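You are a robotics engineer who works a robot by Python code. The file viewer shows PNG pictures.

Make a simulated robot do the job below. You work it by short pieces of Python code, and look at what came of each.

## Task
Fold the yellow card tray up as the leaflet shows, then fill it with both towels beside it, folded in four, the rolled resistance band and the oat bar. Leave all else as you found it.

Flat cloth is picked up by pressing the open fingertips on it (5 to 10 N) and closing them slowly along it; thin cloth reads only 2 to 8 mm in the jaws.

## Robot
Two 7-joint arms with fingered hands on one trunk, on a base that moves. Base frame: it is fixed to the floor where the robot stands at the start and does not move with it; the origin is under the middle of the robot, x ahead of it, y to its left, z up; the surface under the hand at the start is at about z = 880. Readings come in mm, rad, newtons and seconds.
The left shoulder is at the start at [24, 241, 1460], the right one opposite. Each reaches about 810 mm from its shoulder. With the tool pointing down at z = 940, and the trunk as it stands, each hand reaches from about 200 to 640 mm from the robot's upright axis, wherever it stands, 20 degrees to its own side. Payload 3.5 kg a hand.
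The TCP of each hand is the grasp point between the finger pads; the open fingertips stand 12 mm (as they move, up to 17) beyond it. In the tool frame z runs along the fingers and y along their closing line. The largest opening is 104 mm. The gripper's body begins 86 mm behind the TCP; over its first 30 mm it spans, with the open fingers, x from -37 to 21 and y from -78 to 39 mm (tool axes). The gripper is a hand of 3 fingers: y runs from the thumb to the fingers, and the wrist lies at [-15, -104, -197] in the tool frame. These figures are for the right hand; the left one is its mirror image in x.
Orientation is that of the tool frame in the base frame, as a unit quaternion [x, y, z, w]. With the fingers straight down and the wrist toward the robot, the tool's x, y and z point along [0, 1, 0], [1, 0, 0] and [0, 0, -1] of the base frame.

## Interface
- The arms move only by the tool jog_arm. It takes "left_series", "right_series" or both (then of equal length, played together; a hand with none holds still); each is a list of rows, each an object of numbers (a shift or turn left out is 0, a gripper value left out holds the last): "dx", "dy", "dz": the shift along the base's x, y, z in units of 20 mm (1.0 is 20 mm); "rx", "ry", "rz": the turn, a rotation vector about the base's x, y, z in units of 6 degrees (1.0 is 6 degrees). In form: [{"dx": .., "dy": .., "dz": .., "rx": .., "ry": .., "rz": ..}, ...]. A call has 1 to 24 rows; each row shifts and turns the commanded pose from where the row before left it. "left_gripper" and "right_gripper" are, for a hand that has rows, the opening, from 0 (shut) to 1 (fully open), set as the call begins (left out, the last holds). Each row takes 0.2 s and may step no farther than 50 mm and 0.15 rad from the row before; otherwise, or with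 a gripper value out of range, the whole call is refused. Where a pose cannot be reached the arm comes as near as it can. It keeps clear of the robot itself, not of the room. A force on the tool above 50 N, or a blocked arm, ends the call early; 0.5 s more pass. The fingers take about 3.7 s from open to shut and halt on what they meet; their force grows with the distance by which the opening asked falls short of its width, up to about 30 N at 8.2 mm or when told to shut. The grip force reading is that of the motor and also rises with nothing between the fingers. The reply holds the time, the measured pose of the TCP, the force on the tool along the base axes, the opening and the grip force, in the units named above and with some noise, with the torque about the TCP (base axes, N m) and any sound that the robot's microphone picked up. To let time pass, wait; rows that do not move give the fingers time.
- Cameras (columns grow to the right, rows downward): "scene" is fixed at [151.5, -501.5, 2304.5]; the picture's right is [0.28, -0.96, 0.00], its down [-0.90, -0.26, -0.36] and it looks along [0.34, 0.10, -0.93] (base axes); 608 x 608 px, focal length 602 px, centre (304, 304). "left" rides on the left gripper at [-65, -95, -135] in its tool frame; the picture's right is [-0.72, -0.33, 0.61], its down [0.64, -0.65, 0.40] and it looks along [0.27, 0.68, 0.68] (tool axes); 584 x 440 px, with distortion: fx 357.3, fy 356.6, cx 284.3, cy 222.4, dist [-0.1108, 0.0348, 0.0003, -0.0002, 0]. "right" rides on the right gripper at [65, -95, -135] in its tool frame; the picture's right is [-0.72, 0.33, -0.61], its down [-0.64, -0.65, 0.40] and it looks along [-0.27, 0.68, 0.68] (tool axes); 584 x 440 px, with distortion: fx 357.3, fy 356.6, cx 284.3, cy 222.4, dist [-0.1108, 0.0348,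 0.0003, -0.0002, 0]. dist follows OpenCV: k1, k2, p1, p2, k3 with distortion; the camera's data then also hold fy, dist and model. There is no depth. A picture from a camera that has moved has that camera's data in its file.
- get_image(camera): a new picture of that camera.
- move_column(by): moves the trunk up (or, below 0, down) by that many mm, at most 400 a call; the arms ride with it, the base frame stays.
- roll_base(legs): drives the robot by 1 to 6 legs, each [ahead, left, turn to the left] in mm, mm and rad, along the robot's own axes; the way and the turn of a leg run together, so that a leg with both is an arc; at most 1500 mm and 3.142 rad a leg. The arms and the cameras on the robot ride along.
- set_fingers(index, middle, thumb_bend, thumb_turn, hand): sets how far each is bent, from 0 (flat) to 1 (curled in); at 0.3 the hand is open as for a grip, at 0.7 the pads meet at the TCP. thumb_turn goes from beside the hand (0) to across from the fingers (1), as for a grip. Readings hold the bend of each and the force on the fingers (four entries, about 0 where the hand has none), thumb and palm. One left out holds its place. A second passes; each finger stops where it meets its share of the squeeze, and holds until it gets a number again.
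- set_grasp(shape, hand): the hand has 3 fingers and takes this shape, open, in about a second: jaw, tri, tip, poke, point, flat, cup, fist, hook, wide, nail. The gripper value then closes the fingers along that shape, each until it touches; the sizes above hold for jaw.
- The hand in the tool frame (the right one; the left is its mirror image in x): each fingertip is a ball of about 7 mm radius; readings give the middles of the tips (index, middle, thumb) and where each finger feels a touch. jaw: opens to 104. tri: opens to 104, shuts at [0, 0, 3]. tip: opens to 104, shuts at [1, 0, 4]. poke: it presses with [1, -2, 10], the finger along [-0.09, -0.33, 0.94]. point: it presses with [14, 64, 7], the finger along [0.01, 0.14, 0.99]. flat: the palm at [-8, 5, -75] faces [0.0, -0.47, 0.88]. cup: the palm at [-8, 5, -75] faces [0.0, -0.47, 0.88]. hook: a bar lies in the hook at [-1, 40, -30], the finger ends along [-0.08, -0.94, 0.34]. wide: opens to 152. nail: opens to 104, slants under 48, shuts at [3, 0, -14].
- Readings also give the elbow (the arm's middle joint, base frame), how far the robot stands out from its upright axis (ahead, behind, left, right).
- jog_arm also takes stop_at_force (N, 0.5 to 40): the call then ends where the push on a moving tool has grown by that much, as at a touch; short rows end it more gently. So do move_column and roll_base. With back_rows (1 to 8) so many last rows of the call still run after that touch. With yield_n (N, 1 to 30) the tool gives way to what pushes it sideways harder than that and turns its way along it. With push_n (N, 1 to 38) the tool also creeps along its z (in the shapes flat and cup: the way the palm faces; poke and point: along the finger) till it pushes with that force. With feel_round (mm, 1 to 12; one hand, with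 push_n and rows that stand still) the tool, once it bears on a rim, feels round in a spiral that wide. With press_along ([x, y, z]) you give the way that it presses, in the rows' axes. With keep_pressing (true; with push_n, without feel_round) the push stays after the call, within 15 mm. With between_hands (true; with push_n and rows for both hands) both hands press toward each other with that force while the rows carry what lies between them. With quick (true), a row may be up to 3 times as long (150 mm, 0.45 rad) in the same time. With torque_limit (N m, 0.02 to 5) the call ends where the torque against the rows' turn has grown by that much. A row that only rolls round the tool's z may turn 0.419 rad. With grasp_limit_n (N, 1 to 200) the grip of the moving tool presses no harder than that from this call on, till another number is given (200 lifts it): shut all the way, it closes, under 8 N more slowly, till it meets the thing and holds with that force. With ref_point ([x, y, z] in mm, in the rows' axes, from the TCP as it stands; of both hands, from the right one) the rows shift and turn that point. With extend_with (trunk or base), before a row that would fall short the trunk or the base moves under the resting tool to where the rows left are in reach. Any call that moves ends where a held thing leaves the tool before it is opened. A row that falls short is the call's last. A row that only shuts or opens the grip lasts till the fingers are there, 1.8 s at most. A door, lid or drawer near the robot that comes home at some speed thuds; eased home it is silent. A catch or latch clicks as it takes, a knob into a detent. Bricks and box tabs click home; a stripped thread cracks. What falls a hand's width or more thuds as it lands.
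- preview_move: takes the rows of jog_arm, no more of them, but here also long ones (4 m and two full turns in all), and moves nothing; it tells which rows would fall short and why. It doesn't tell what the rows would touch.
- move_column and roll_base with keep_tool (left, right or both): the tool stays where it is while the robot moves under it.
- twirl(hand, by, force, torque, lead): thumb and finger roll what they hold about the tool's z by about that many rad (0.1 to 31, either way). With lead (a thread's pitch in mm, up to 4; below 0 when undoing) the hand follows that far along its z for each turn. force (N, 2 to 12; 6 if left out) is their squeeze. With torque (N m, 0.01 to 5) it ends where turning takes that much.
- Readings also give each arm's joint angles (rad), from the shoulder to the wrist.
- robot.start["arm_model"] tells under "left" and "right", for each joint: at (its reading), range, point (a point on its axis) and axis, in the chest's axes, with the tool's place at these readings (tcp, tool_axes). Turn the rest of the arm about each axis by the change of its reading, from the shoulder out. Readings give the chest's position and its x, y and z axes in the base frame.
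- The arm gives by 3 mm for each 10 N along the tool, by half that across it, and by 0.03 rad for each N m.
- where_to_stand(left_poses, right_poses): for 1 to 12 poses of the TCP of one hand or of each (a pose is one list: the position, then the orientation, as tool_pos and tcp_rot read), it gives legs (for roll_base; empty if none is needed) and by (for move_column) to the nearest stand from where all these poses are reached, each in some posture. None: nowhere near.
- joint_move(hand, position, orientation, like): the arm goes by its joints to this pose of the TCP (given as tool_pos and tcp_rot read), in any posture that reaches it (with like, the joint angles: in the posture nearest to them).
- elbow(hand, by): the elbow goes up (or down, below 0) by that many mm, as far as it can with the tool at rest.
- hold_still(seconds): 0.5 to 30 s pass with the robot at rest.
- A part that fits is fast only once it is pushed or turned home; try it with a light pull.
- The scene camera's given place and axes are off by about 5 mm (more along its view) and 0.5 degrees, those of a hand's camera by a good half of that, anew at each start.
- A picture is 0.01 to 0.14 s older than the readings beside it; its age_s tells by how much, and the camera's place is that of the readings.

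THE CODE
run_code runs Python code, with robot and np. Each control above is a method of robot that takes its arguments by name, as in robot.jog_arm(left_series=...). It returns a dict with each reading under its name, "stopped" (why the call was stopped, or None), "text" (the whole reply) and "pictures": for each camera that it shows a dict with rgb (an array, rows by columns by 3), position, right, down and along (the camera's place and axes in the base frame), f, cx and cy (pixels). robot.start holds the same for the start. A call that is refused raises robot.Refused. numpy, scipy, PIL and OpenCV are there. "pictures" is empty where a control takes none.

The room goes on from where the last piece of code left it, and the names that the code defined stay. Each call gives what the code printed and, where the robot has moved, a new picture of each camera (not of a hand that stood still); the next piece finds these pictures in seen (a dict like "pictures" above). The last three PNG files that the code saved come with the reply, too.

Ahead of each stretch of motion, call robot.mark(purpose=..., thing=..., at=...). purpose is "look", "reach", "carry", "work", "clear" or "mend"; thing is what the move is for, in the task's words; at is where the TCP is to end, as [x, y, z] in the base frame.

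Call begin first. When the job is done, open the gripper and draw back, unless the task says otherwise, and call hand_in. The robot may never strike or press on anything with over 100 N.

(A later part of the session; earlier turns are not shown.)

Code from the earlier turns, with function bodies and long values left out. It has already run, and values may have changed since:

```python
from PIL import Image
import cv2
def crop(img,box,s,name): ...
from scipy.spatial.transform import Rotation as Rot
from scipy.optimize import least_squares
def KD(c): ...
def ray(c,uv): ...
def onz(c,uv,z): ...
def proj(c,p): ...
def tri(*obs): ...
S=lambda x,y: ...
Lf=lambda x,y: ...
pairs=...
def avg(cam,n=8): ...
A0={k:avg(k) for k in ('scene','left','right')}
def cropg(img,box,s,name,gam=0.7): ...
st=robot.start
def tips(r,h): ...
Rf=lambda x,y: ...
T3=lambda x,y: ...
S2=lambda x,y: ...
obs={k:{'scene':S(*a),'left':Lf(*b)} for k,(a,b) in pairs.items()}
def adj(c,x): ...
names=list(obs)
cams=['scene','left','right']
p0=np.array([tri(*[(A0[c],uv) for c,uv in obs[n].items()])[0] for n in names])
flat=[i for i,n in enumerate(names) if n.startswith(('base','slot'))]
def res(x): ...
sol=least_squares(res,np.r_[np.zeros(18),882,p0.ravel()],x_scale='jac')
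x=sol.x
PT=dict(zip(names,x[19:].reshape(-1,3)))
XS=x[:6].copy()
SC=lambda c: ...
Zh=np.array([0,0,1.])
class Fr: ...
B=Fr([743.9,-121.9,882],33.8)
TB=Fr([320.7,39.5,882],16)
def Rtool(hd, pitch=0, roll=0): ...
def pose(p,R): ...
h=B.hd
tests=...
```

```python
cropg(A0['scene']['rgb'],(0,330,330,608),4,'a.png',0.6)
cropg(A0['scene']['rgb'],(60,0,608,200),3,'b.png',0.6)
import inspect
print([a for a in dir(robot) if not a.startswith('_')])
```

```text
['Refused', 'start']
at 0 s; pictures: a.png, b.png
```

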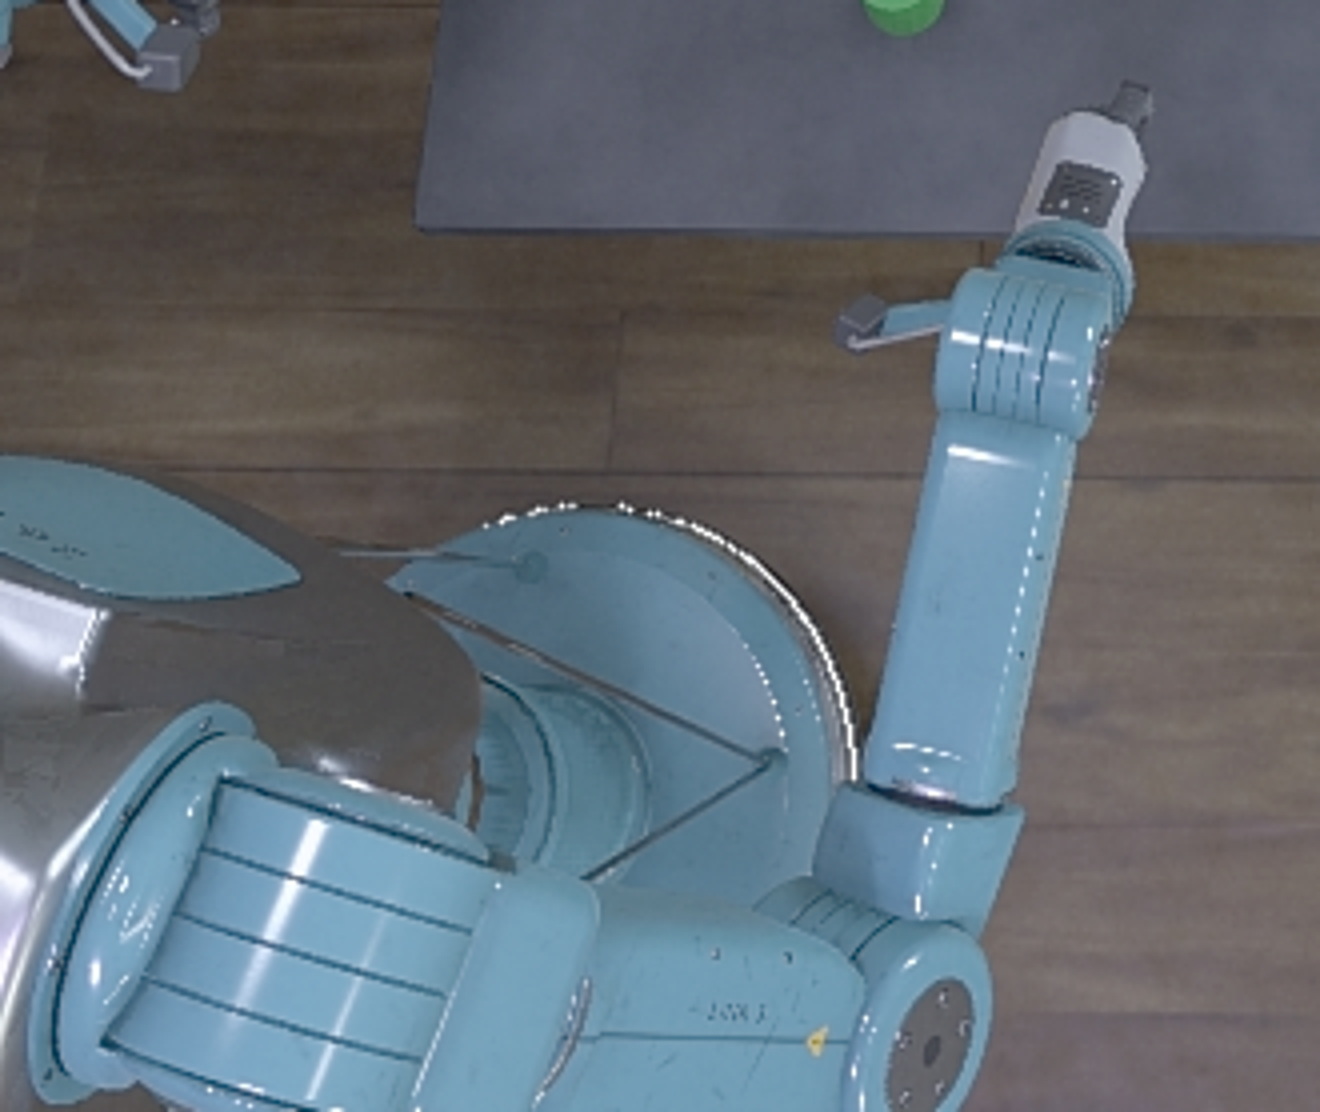

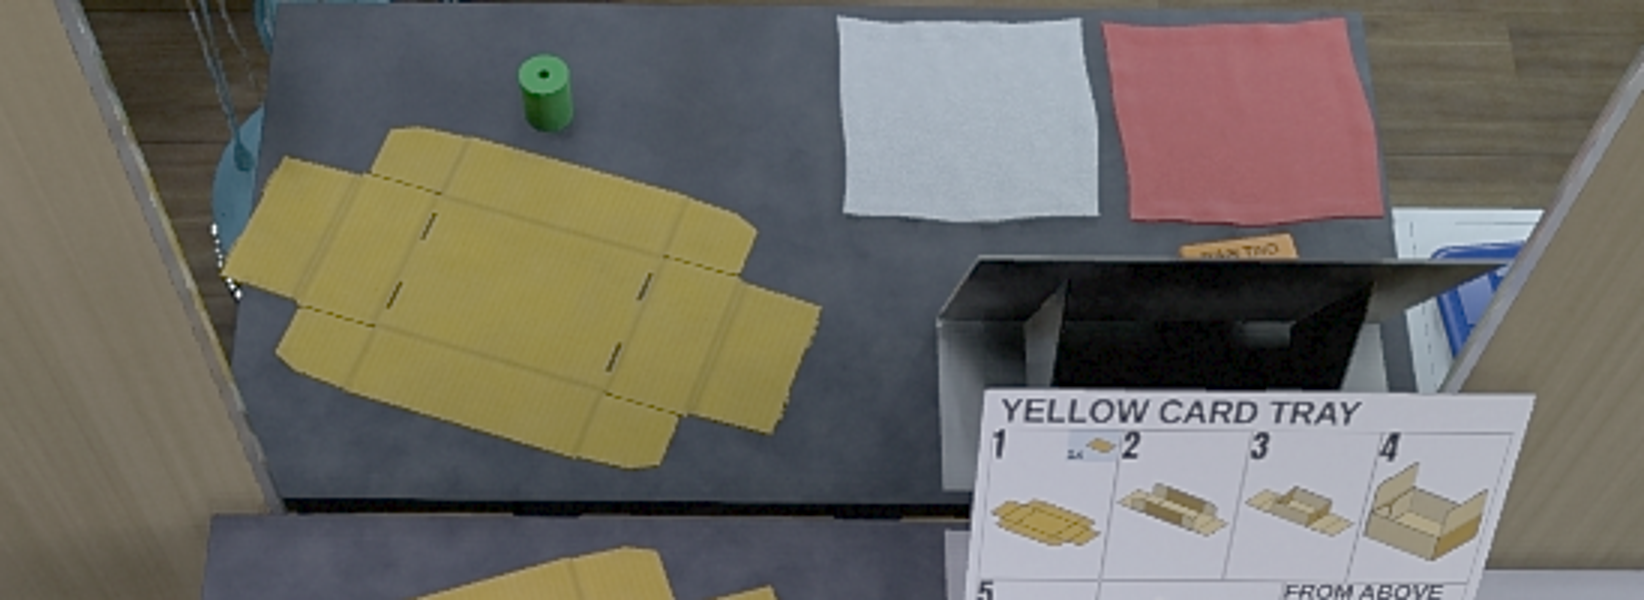

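```python
AM=st['arm_model']
def fk(h,q):
    m=AM[h]; R=np.eye(3); t=np.zeros(3); pts=[]
    for i in range(7):
        p=np.array(m['point'][i]); pts.append(R@p+t)
        Ri=Rot.from_rotvec(np.array(m['axis'][i])*(q[i]-m['at'][i])).as_matrix()
        t=R@(p-Ri@p)+t; R=R@Ri
    return R@np.array(m['tcp'])+t, R@np.array(m['tool_axes']).T, np.array(pts)
def ik(h,p,R,q0=None,w=0.02):
    m=AM[h]; rg=np.array(m['range']); q0=np.array(q0 if q0 is not None else [0.5,0.6,0,1.5,0,-1,0.])
    def f(q):
        a,b,_=fk(h,q); return np.r_[(a-p)/100,Rot.from_matrix(b@R.T).as_rotvec()*2,w*(q-q0)]
    s=least_squares(f,np.clip(q0,rg[:,0]+.06,rg[:,1]-.06),bounds=(rg[:,0]+.05,rg[:,1]-.05))
    a,b,pts=fk(h,s.x); return s.x,np.linalg.norm(a-p),np.degrees(np.linalg.norm(Rot.from_matrix(b@R.T).as_rotvec())),pts
def check(h,p,R,xy,hd,zc,q0=None):
    Rb=Rot.from_euler('z',hd,degrees=True).as_matrix(); o=np.array([xy[0],xy[1],zc])
    q,e,a,pts=ik(h,Rb.T@(p-o),Rb.T@R,q0); return q,e,a,pts@Rb.T+o
def show(c,pts,name,box=None,s=2,lines=(),gam=0.7):
    im=(255*(c['rgb']/255.)**gam).astype(np.uint8); H,W=im.shape[:2]
    if box is None: box=(0,0,W,H)
    im=np.array(Image.fromarray(im).crop(box).resize(((box[2]-box[0])*s,(box[3]-box[1])*s),Image.BICUBIC))
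    f=lambda p:np.round((proj(c,p)+.5-box[:2])*s).astype(np.int32)
    if len(pts):
        for q in f(pts): cv2.circle(im,tuple(int(a) for a in q),3,(255,0,0),-1)
    for l in lines:
        l=np.array(l,float); l=np.concatenate([np.linspace(a,b,8) for a,b in zip(l[:-1],l[1:])]); cv2.polylines(im,[f(l)],False,(255,0,255),1,cv2.LINE_AA)
    Image.fromarray(im).save(name)
circ=lambda r,z:[[3+r*np.cos(a),3+r*np.sin(a),z] for a in np.linspace(0,2*np.pi,25)]
show(SC(A0['scene']),[[3,3,z] for z in range(200,1600,200)],'a.png',(-150,380,260,680),3,[circ(100,880),circ(100,1100),circ(100,1300),circ(100,1460),circ(240,200)])
cropg(A0['right']['rgb'],(190,350,290,440),8,'b.png',0.5)
cropg(A0['right']['rgb'],(280,160,380,250),8,'c.png',0.5)
```

```text
at 0 s; pictures: a.png, b.png, c.png
```

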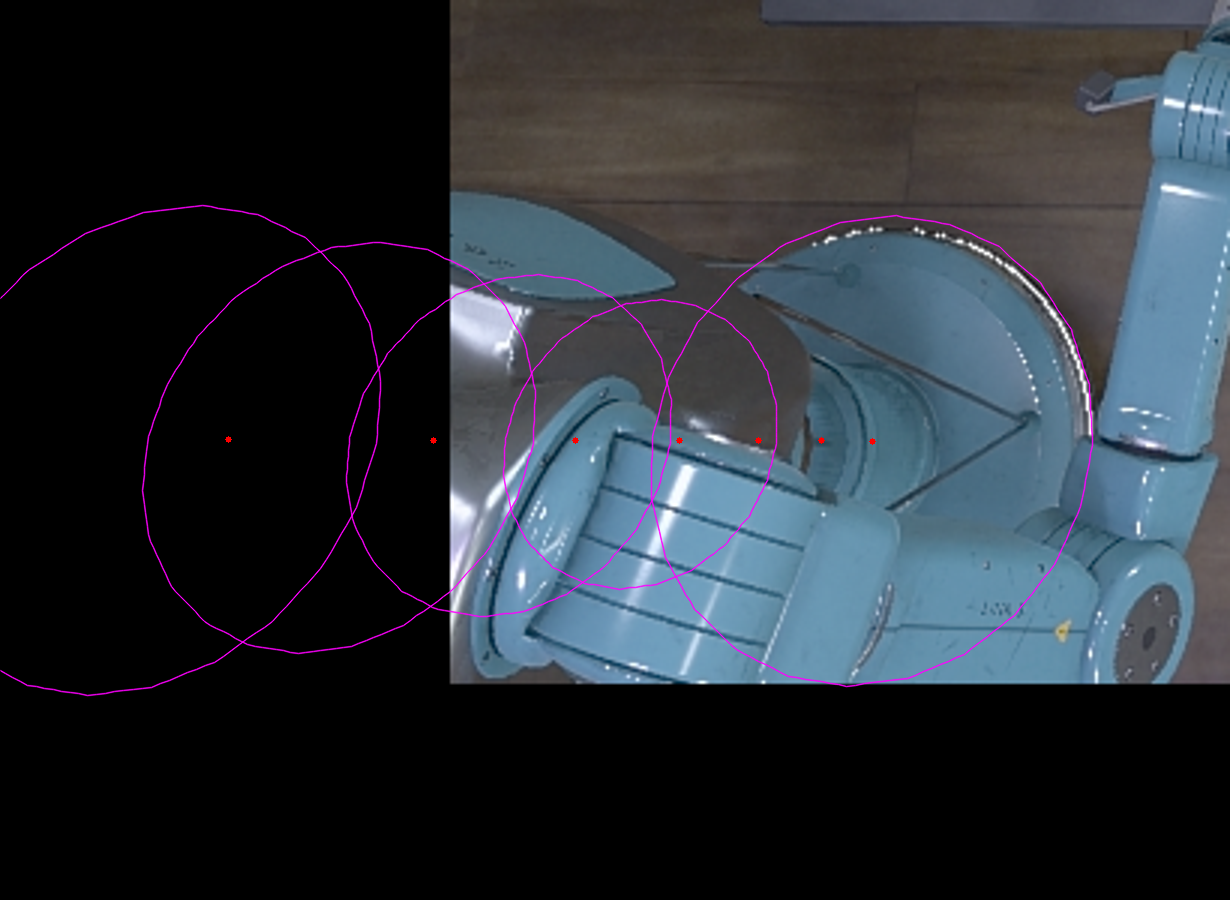

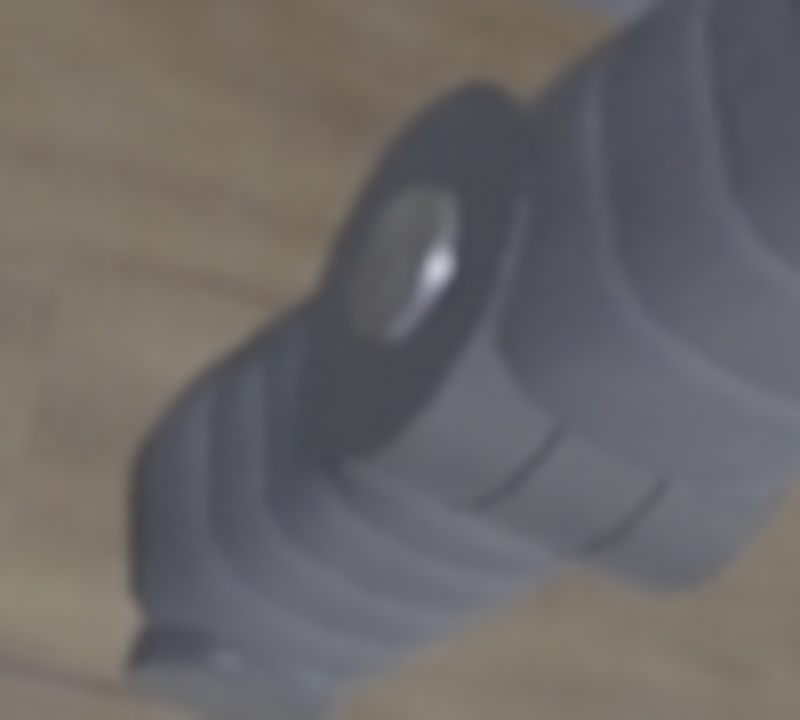

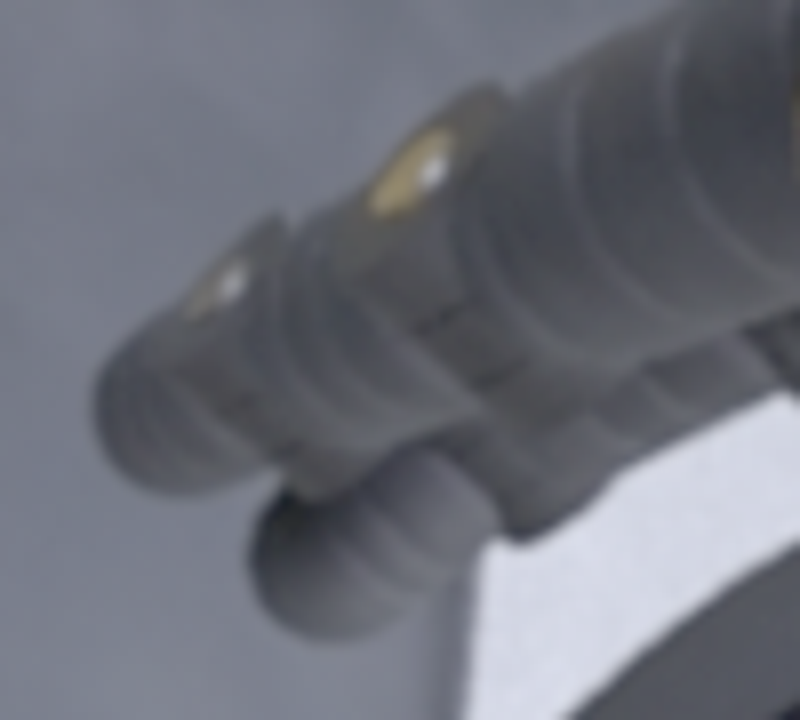

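```python
def poses(B0,B1):
    h=B0.hd
    return [('near','right',B0.w(50,-140,-5),Rtool(h+15,10)),('near up','right',B0.w(50,-45,55),Rtool(h+15,10)),
    ('hold0','left',B0.w(-55,-30,12),Rtool(h-70)),('hold1','left',B1.w(-55,-30,12),Rtool(h-70)),
    ('far','right',B1.w(60,140,-5),Rtool(h+15,-10)),('far up','right',B1.w(60,40,55),Rtool(h+15,-10)),
    ('earRF','right',B1.w(170,110,30),Rtool(h+30)),('earRN','right',B1.w(170,-110,30),Rtool(h+30)),
    ('endR','right',B1.w(260,-30,-5),Rtool(h+80,10)),('endR2','right',B1.w(110,0,30),Rtool(h+90)),('endR3','right',B1.w(60,0,130),Rtool(h+90)),
    ('holdR','right',B1.w(55,0,12),Rtool(h+70)),
    ('earLF','left',B1.w(-170,110,30),Rtool(h-30)),('endL','left',B1.w(-260,-30,-5),Rtool(h-80,10)),('endL2','left',B1.w(-110,0,30),Rtool(h-90)),('endL3','left',B1.w(-60,0,130),Rtool(h-90))]
Q0={'right':[0.6,0.7,-0.3,1.2,0.4,-1.1,0.1],'left':[0.6,0.7,-0.3,1.2,0.4,-1.1,0.1]}
B1=Fr(B.w(10,-85,0),B.hd)
for s_,hd,zc in [(400,33,1200),(350,25,1200),(400,33,1130)]:
    xy=TB.w(s_,-185,0); print(s_,hd,zc,xy,B.l(xy))
    for n,h,p,R in poses(B,B1):
        q,e,a,pts=check(h,p,R,xy,hd,zc,Q0[h]); print('  ',n,q.round(2).tolist(),round(e,1),round(a,1),'elbow',TB.l(pts[3]))
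```

```text
400 33 1200 [ 253.1 -396.   882. ] [ -45.2 -560.3    0. ]
   near [0.26, 0.31, -0.61, 2.15, 0.08, -1.42, 0.47] 0.0 0.0 elbow [668.5  20.9  41.9]
   near up [0.6, 0.24, -0.57, 1.87, 0.25, -1.45, 0.4] 0.0 0.0 elbow [622.8  99.8  86.5]
   hold0 [0.87, 0.07, -0.58, 1.19, 0.89, -1.39, -0.64] 0.0 0.0 elbow [ 87.2  -2.2 141.5]
   hold1 [0.71, 0.21, -0.71, 1.65, 0.89, -1.43, -0.35] 0.0 0.0 elbow [ 58.9 -47.1 105.9]
   far [1.02, 0.0, -0.51, 0.81, 0.39, -1.29, 0.09] 0.0 0.0 elbow [532.9 159.3 181.9]
   far up [0.82, 0.19, -0.56, 1.58, 0.46, -1.72, 0.34] 0.0 0.0 elbow [595.5 141.5 131.5]
   earRF [0.82, 0.39, -0.43, 1.3, 0.77, -1.33, -0.24] 0.0 0.0 elbow [657.2 150.8 144.8]
   earRN [0.23, 0.85, -0.33, 2.32, 0.83, -1.38, 0.27] 0.0 0.0 elbow [814.3  39.7 124.8]
   endR [0.53, 0.6, -0.07, 1.33, 1.4, -1.71, -1.31] 0.0 0.0 elbow [741.1  97.9 116.3]
   endR2 [0.79, 0.37, -0.43, 1.39, 1.23, -1.71, -1.05] 0.0 0.0 elbow [653.9 144.5 135.7]
   endR3 [0.98, 0.27, -0.45, 1.44, 1.26, -1.83, -0.82] 0.0 0.0 elbow [615.  172.1 176.4]
   holdR [0.71, 0.36, -0.55, 1.57, 1.06, -1.47, -0.6] 0.0 0.0 elbow [653.  127.8 115.4]
   earLF [0.84, 0.23, -0.53, 1.34, 0.6, -1.34, -0.03] 0.0 0.0 elbow [ 42.7 -25.  137.9]
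   endL [0.48, 0.55, -0.24, 1.58, 1.37, -1.53, -1.04] 0.0 0.0 elbow [ -22.1 -141.9   98.4]
   endL2 [0.82, 0.21, -0.56, 1.39, 1.13, -1.61, -0.88] 0.0 0.0 elbow [ 49.8 -25.6 132.6]
   endL3 [1.02, 0.08, -0.55, 1.37, 1.13, -1.74, -0.69] 0.0 0.0 elbow [ 77.   19.8 181.4]
350 25 1200 [ 239.3 -347.9  882. ] [ -92.9 -545.     0. ]
   near [0.3, 0.35, -0.62, 2.13, 0.21, -1.35, 0.38] 0.0 0.0 elbow [654.8  -8.   48.7]
   near up [0.63, 0.23, -0.59, 1.82, 0.35, -1.4, 0.31] 0.0 0.0 elbow [607.3  72.8  92. ]
   hold0 [0.79, 0.18, -0.61, 1.4, 0.86, -1.38, -0.43] 0.0 0.0 elbow [ 35.8  18.1 124.1]
   hold1 [0.66, 0.27, -0.72, 1.78, 0.81, -1.42, -0.17] 0.0 0.0 elbow [ 16.5 -16.9  97.5]
   far [1.08, -0.08, -0.5, 0.66, 0.42, -1.22, -0.05] 0.1 0.0 elbow [502.6 139.3 200.3]
   far up [0.85, 0.16, -0.59, 1.52, 0.51, -1.68, 0.24] 0.0 0.0 elbow [577.5 115.9 137.9]
   earRF [0.91, 0.29, -0.43, 1.13, 0.8, -1.31, -0.41] 0.0 0.0 elbow [618.5 128.  159. ]
   earRN [0.32, 0.84, -0.37, 2.2, 0.95, -1.35, 0.09] 0.0 0.0 elbow [784.4  -2.7 127.8]
   endR [0.73, 0.5, -0.14, 1.06, 1.31, -1.79, -1.49] 0.0 0.0 elbow [691.7  91.1 137.9]
   endR2 [0.86, 0.28, -0.44, 1.24, 1.2, -1.77, -1.21] 0.0 0.0 elbow [618.  120.3 147.2]
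   endR3 [1.03, 0.2, -0.46, 1.32, 1.25, -1.88, -0.95] 0.0 0.0 elbow [588.1 144.9 185.7]
   holdR [0.75, 0.29, -0.55, 1.47, 1.09, -1.52, -0.75] 0.0 0.0 elbow [621.9  98.7 120.1]
   earLF [0.73, 0.33, -0.51, 1.57, 0.54, -1.41, 0.16] 0.0 0.0 elbow [ -6.5  -6.4 118.5]
   endL [0.27, 0.68, -0.19, 1.84, 1.38, -1.38, -0.85] 0.0 0.0 elbow [ -88.2 -142.3   96.3]
   endL2 [0.74, 0.32, -0.58, 1.6, 1.13, -1.56, -0.68] 0.0 0.0 elbow [ -3.8  -3.9 119.4]
   endL3 [0.97, 0.17, -0.57, 1.56, 1.13, -1.71, -0.5] 0.0 0.0 elbow [ 32.7  48.7 167.5]
400 33 1130 [ 253.1 -396.   882. ] [ -45.2 -560.3    0. ]
   near [0.43, 0.3, -0.6, 2.26, 0.18, -1.66, 0.5] 0.0 0.0 elbow [651.5  64.2  -7.9]
   near up [0.76, 0.22, -0.55, 1.91, 0.34, -1.63, 0.43] 0.0 0.0 elbow [609.5 132.   48.6]
   hold0 [0.97, 0.07, -0.56, 1.26, 0.93, -1.52, -0.55] 0.0 0.0 elbow [80.7 13.9 98.7]
   hold1 [0.83, 0.2, -0.67, 1.71, 0.96, -1.57, -0.26] 0.0 0.0 elbow [ 55.4 -21.6  63.8]
   far [1.11, 0.02, -0.5, 0.92, 0.43, -1.45, 0.12] 0.0 0.0 elbow [535.2 171.2 135.3]
   far up [0.96, 0.17, -0.54, 1.6, 0.52, -1.87, 0.36] 0.0 0.0 elbow [583.8 163.9  96.9]
   earRF [0.94, 0.4, -0.41, 1.35, 0.8, -1.48, -0.18] 0.0 0.0 elbow [654.4 168.6 102.8]
   earRN [0.44, 0.86, -0.29, 2.37, 1.0, -1.58, 0.35] 0.0 0.0 elbow [805.4  76.2  76.4]
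   endR [0.62, 0.64, -0.06, 1.43, 1.46, -1.8, -1.15] 0.0 0.0 elbow [746.6 114.   66.6]
   endR2 [0.91, 0.37, -0.41, 1.43, 1.29, -1.83, -0.93] 0.0 0.0 elbow [648.3 163.6  93. ]
   endR3 [1.13, 0.24, -0.41, 1.4, 1.3, -1.94, -0.73] 0.0 0.0 elbow [599.6 188.6 145.9]
   holdR [0.83, 0.36, -0.52, 1.63, 1.11, -1.61, -0.5] 0.0 0.0 elbow [646.2 149.8  71.7]
   earLF [0.96, 0.23, -0.51, 1.39, 0.64, -1.49, 0.01] 0.0 0.0 elbow [36.4 -6.5 97.2]
   endL [0.58, 0.58, -0.22, 1.67, 1.43, -1.63, -0.88] 0.0 0.0 elbow [ -36.  -125.2   49.4]
   endL2 [0.94, 0.2, -0.52, 1.44, 1.18, -1.73, -0.77] 0.0 0.0 elbow [45.4 -5.6 91.3]
   endL3 [1.17, 0.04, -0.5, 1.33, 1.17, -1.84, -0.62] 0.0 0.0 elbow [ 82.   39.4 152.6]
at 0 s; pictures: none, as the robot has not moved
```

```python
LAST=dict(st)
def upd(r,quiet=False):
    global LAST
    LAST={**LAST,**{k:v for k,v in r.items() if k!='pictures'}}; LAST['pictures']=r.get('pictures',{})
    return r
def cur(h): return np.array(LAST[h+'_tool_pos'],float),Rot.from_quat(LAST[h+'_tcp_rot']).as_matrix()
def rows_from(seq):
    out=[]
    for (p0,R0),(p1,R1) in zip(seq[:-1],seq[1:]):
        d=(p1-p0)/20; w=np.degrees(Rot.from_matrix(R1@R0.T).as_rotvec())/6
        out.append(dict(dx=float(d[0]),dy=float(d[1]),dz=float(d[2]),rx=float(w[0]),ry=float(w[1]),rz=float(w[2])))
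    return out
def dense(start,wps,smooth=0):
    P_=[np.array(start[0],float)];R_=[Rot.from_matrix(start[1])]
    for p,R in wps:
        p=np.array(p,float);a=P_[-1];Ra=R_[-1];w=(Rot.from_matrix(R)*Ra.inv()).as_rotvec()
        n=max(1,int(np.ceil(max(np.linalg.norm(p-a),np.linalg.norm(w)*320))))
        for i in range(1,n+1): P_.append(a+(p-a)*i/n);R_.append(Rot.from_rotvec(w*i/n)*Ra)
    P_=np.array(P_)
    if smooth:
        Q=P_.copy();N=len(P_)
        for i in range(N):
            k=min(smooth,i,N-1-i);Q[i]=P_[i-k:i+k+1].mean(0)
        P_=Q
    return P_,R_
def nrows(D,step): return max(1,int(np.ceil((len(D[0])-1)/step*1.15)))
def sample(D,n,ease=True):
    w=np.ones(n)
    if ease and n>=4: w[0]=w[-1]=0.5
    t=np.r_[0,np.cumsum(w)/w.sum()]*(len(D[0])-1); out=[]
    for a in t:
        i=min(int(a),len(D[0])-2);f=a-i
        out.append((D[0][i]*(1-f)+D[0][i+1]*f,(Rot.from_rotvec((D[1][i+1]*D[1][i].inv()).as_rotvec()*f)*D[1][i]).as_matrix()))
    return out
def plan(left=None,right=None,step=36,smooth=0,n=None,still=0,ease=True):
    Ds={h:dense(cur(h),w,smooth) for h,w in(('left',left),('right',right)) if w}
    n=n or max(nrows(D,step) for D in Ds.values())
    return {h+'_series':rows_from(sample(D,n,ease))+[{'dx':0.}]*still for h,D in Ds.items()}
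def prev(**k):
    pl=plan(**k); pl={a:b[:24] for a,b in pl.items()}; print('preview',len(list(pl.values())[0]),robot.preview_move(**pl)['text'][:700])
FRM=B
def rep(r=None,hs=('left','right')):
    r=r or LAST
    if r.get('stopped'): print('STOP',r['stopped'])
    for l in r['text'].split('\n'):
        if not l.startswith(('left_','right_','clock','trunk travel','robot x','stands out','chest','at ')): print('  >',l)
    for h in hs:
        print(h,'t',LAST['clock'],'pos',FRM.l(LAST[h+'_tool_pos']),'F',np.array(LAST[h+'_ft_force'])@FRM.M,'gap',LAST[h+'_finger_gap'],'grip',LAST[h+'_grip_force'],'ff',LAST[h+'_finger forces'],'elb',TB.l(LAST[h+'_elbow']))
def go(left=None,right=None,step=36,smooth=0,n=None,still=0,ease=True,lg=None,rg=None,show_=True,**kw):
    pl=plan(left,right,step,smooth,n,still,ease); N=len(list(pl.values())[0])
    if lg is not None: kw['left_gripper']=lg
    if rg is not None: kw['right_gripper']=rg
    for i in range(0,N,24):
        r=upd(robot.jog_arm(**{a:b[i:i+24] for a,b in pl.items()},**kw))
        if r['stopped']: break
    if show_: rep(r,[a.split('_')[0] for a in pl])
    return r
def mark(p,t,at): robot.mark(purpose=p,thing=t,at=[float(a) for a in at])
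def drive(xy,hd,**kw):
    x0,y0,h0=LAST['robot x, y, heading']; th=np.radians(hd)-h0; d=np.array(xy[:2])-[x0,y0]
    a=-(h0+th/2); k=1/np.sinc(th/2/np.pi); v=k*np.array([np.cos(a)*d[0]-np.sin(a)*d[1],np.sin(a)*d[0]+np.cos(a)*d[1]])
    r=upd(robot.roll_base(legs=[[float(v[0]),float(v[1]),float(th)]],**kw)); print('base',r['robot x, y, heading'],TB.l(list(r['robot x, y, heading'][:2])+[882]),r['stopped']); return r
STAND=TB.w(400,-185,0); HD=33
Rb=Rot.from_euler('z',-HD,degrees=True).as_matrix()
def pre(p,R): return (Rb@(p-STAND)+[2.7,2.7,882+225],Rb@R)
RH_L=Rtool(B.hd-80); RN=Rtool(B.hd+10,10)
L0=pre(B.w(-55,-10,75),RH_L); R0_=pre(B.w(55,-165,65),RN)
print(L0[0],R0_[0]); prev(left=[L0],right=[R0_])
```

```text
[ 552.8   20.1 1182. ] [ 399.4  -92.  1172. ]
preview 15 every row is in reach
left fingertips at the last pose, as now bent (base frame): [[558.0, -38.0, 1179.0], [575.0, -36.0, 1178.0], [542.0, 78.0, 1180.0]]
right fingertips at the last pose, as now bent (base frame): [[455.0, -76.0, 1180.0], [459.0, -92.0, 1179.0], [343.0, -103.0, 1160.0]]
at 0 s; pictures: scene
```

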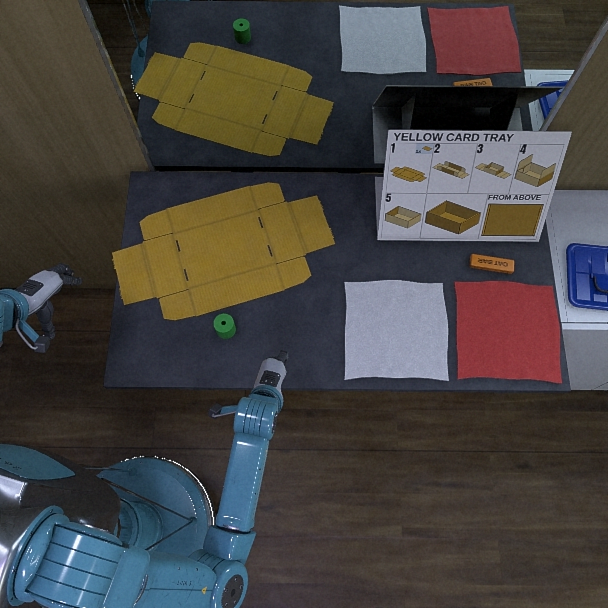

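```python
mark('reach','yellow card tray',B.w(55,-165,65))
r=upd(robot.set_grasp(shape='nail',hand='right')); print(r['right_fingertips'],r['right_bend'])
r=go(left=[L0],right=[R0_],lg=0.62,rg=0.40)
print(r['right_fingertips'],r['right_bend'],r['left_fingertips'],r['left_joint angles'],r['right_joint angles'])
r=drive(STAND,HD); print(r['text'])
```

```text
[[0.5, 58.0, 3.0], [-9.1, -3.5, -41.7], [0.0, -59.0, 1.6]] [0.31, 0.9, 0.3, 0.97]
  > left joints allow a turn about the tool's z of: [0.349, -2.618]
  > right joints allow a turn about the tool's z of: [0.698, -4.363]
left t 4.4 pos [-223.9  -79.9  299.6] F [-0.6 -0.1  0.1] gap 65.2 grip 0.1 ff [0.0, 0.1, 0.0, 0.0, 0.0, 0.0] elb [-234.4   62.3  508. ]
right t 4.4 pos [-216.5 -269.9  290.9] F [ 0.6 -0.2  0. ] gap 40.9 grip 0.1 ff [0.0, 0.1, 0.0, 0.0, 0.1, 0.1] elb [ 256.3 -290.6  293. ]
[[0.8, 28.3, -14.3], [-8.0, -3.4, -46.8], [0.6, -28.8, -14.7]] [0.64, 0.93, 0.41, 1.0] [[-5.9, 38.6, 4.3], [11.4, 39.0, 4.2], [-0.4, -40.5, 2.7]] [1.321, 0.229, -1.339, 0.944, 1.723, -1.075, -0.815] [0.23, 0.208, -0.576, 2.304, -0.045, -1.625, 0.454]
base [252.9, -397.8, 0.578] [ 401.7 -185.7    0. ] None
clock: 7.6
left_tool_pos: [704.7, -81.7, 1181.5]
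left_tcp_rot: [0.927, 0.375, 0.001, 0.001]
left_ft_force: [-0.1, 0.1, 0.1]
left_ft_torque: [-0.06, -0.01, 0.0]
left_finger_gap: 65.2
left_grip_force: 0.0
left_shape: jaw
left_bend: [0.45, 0.45, 0.45, 0.99]
left_finger forces: [0.0, 0.0, 0.0, 0.0, 0.0, 0.0]
left_fingertips: [[-5.9, 38.6, 4.3], [11.4, 39.0, 4.2], [-0.4, -40.5, 2.7]]
left_joint angles: [1.323, 0.23, -1.339, 0.948, 1.719, -1.073, -0.812]
left_elbow: [362.0, 8.0, 1390.0]
right_tool_pos: [637.5, -260.4, 1172.6]
right_tcp_rot: [0.391, 0.916, 0.08, 0.032]
right_ft_force: [0.6, -0.4, 0.0]
right_ft_torque: [0.07, 0.07, 0.07]
right_finger_gap: 40.9
right_grip_force: 0.1
right_shape: nail
right_bend: [0.64, 0.93, 0.41, 1.0]
right_finger forces: [0.1, 0.0, 0.1, 0.1, 0.0, 0.0]
right_fingertips: [[0.8, 28.3, -14.3], [-8.0, -3.4, -46.8], [0.6, -28.8, -14.7]]
right_joint angles: [0.229, 0.208, -0.574, 2.306, -0.045, -1.625, 0.452]
right_elbow: [504.0, -580.0, 1175.0]
trunk travel left (down, up): [-555.0, 199.0]
robot x, y, heading: [252.9, -397.8, 0.578]
stands out: [600.0, 240.0, 350.0, 360.0]
chest position: [256.3, -399.4, 1461.3]
chest axes: [[0.8367, 0.5476, -0.0112], [-0.5476, 0.8367, 0.0005], [0.0097, 0.0057, 0.9999]]
at 8 s; pictures: scene, right, left
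```

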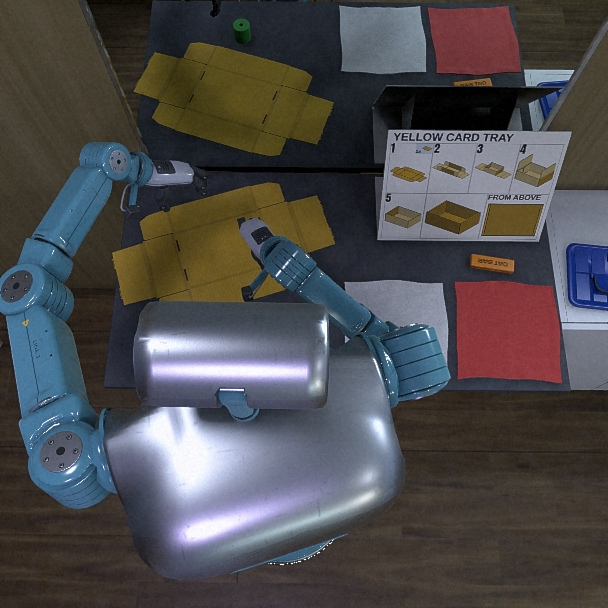

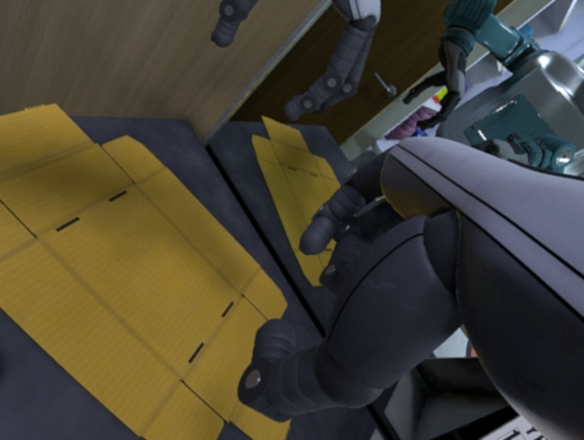

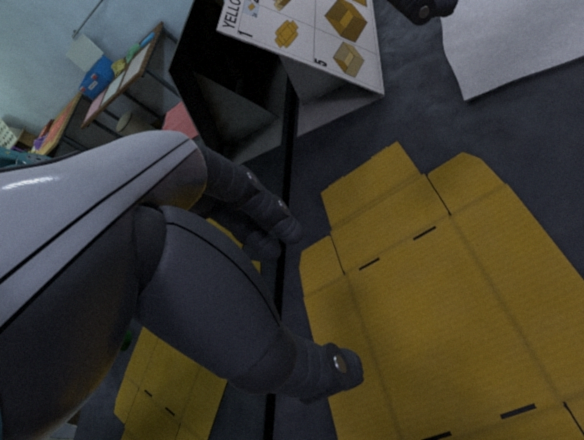

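```python
A1={k:avg(k) for k in ('scene','left','right')}; S1=dict(LAST)
cropg(A1['right']['rgb'],(0,0,584,440),3,'a.png',0.55)
cropg(A1['left']['rgb'],(0,0,584,440),3,'b.png',0.55)
cropg(A1['scene']['rgb'],(80,130,340,330),5,'c.png',0.6)
```

```text
at 8 s; pictures: a.png, b.png, c.png
```

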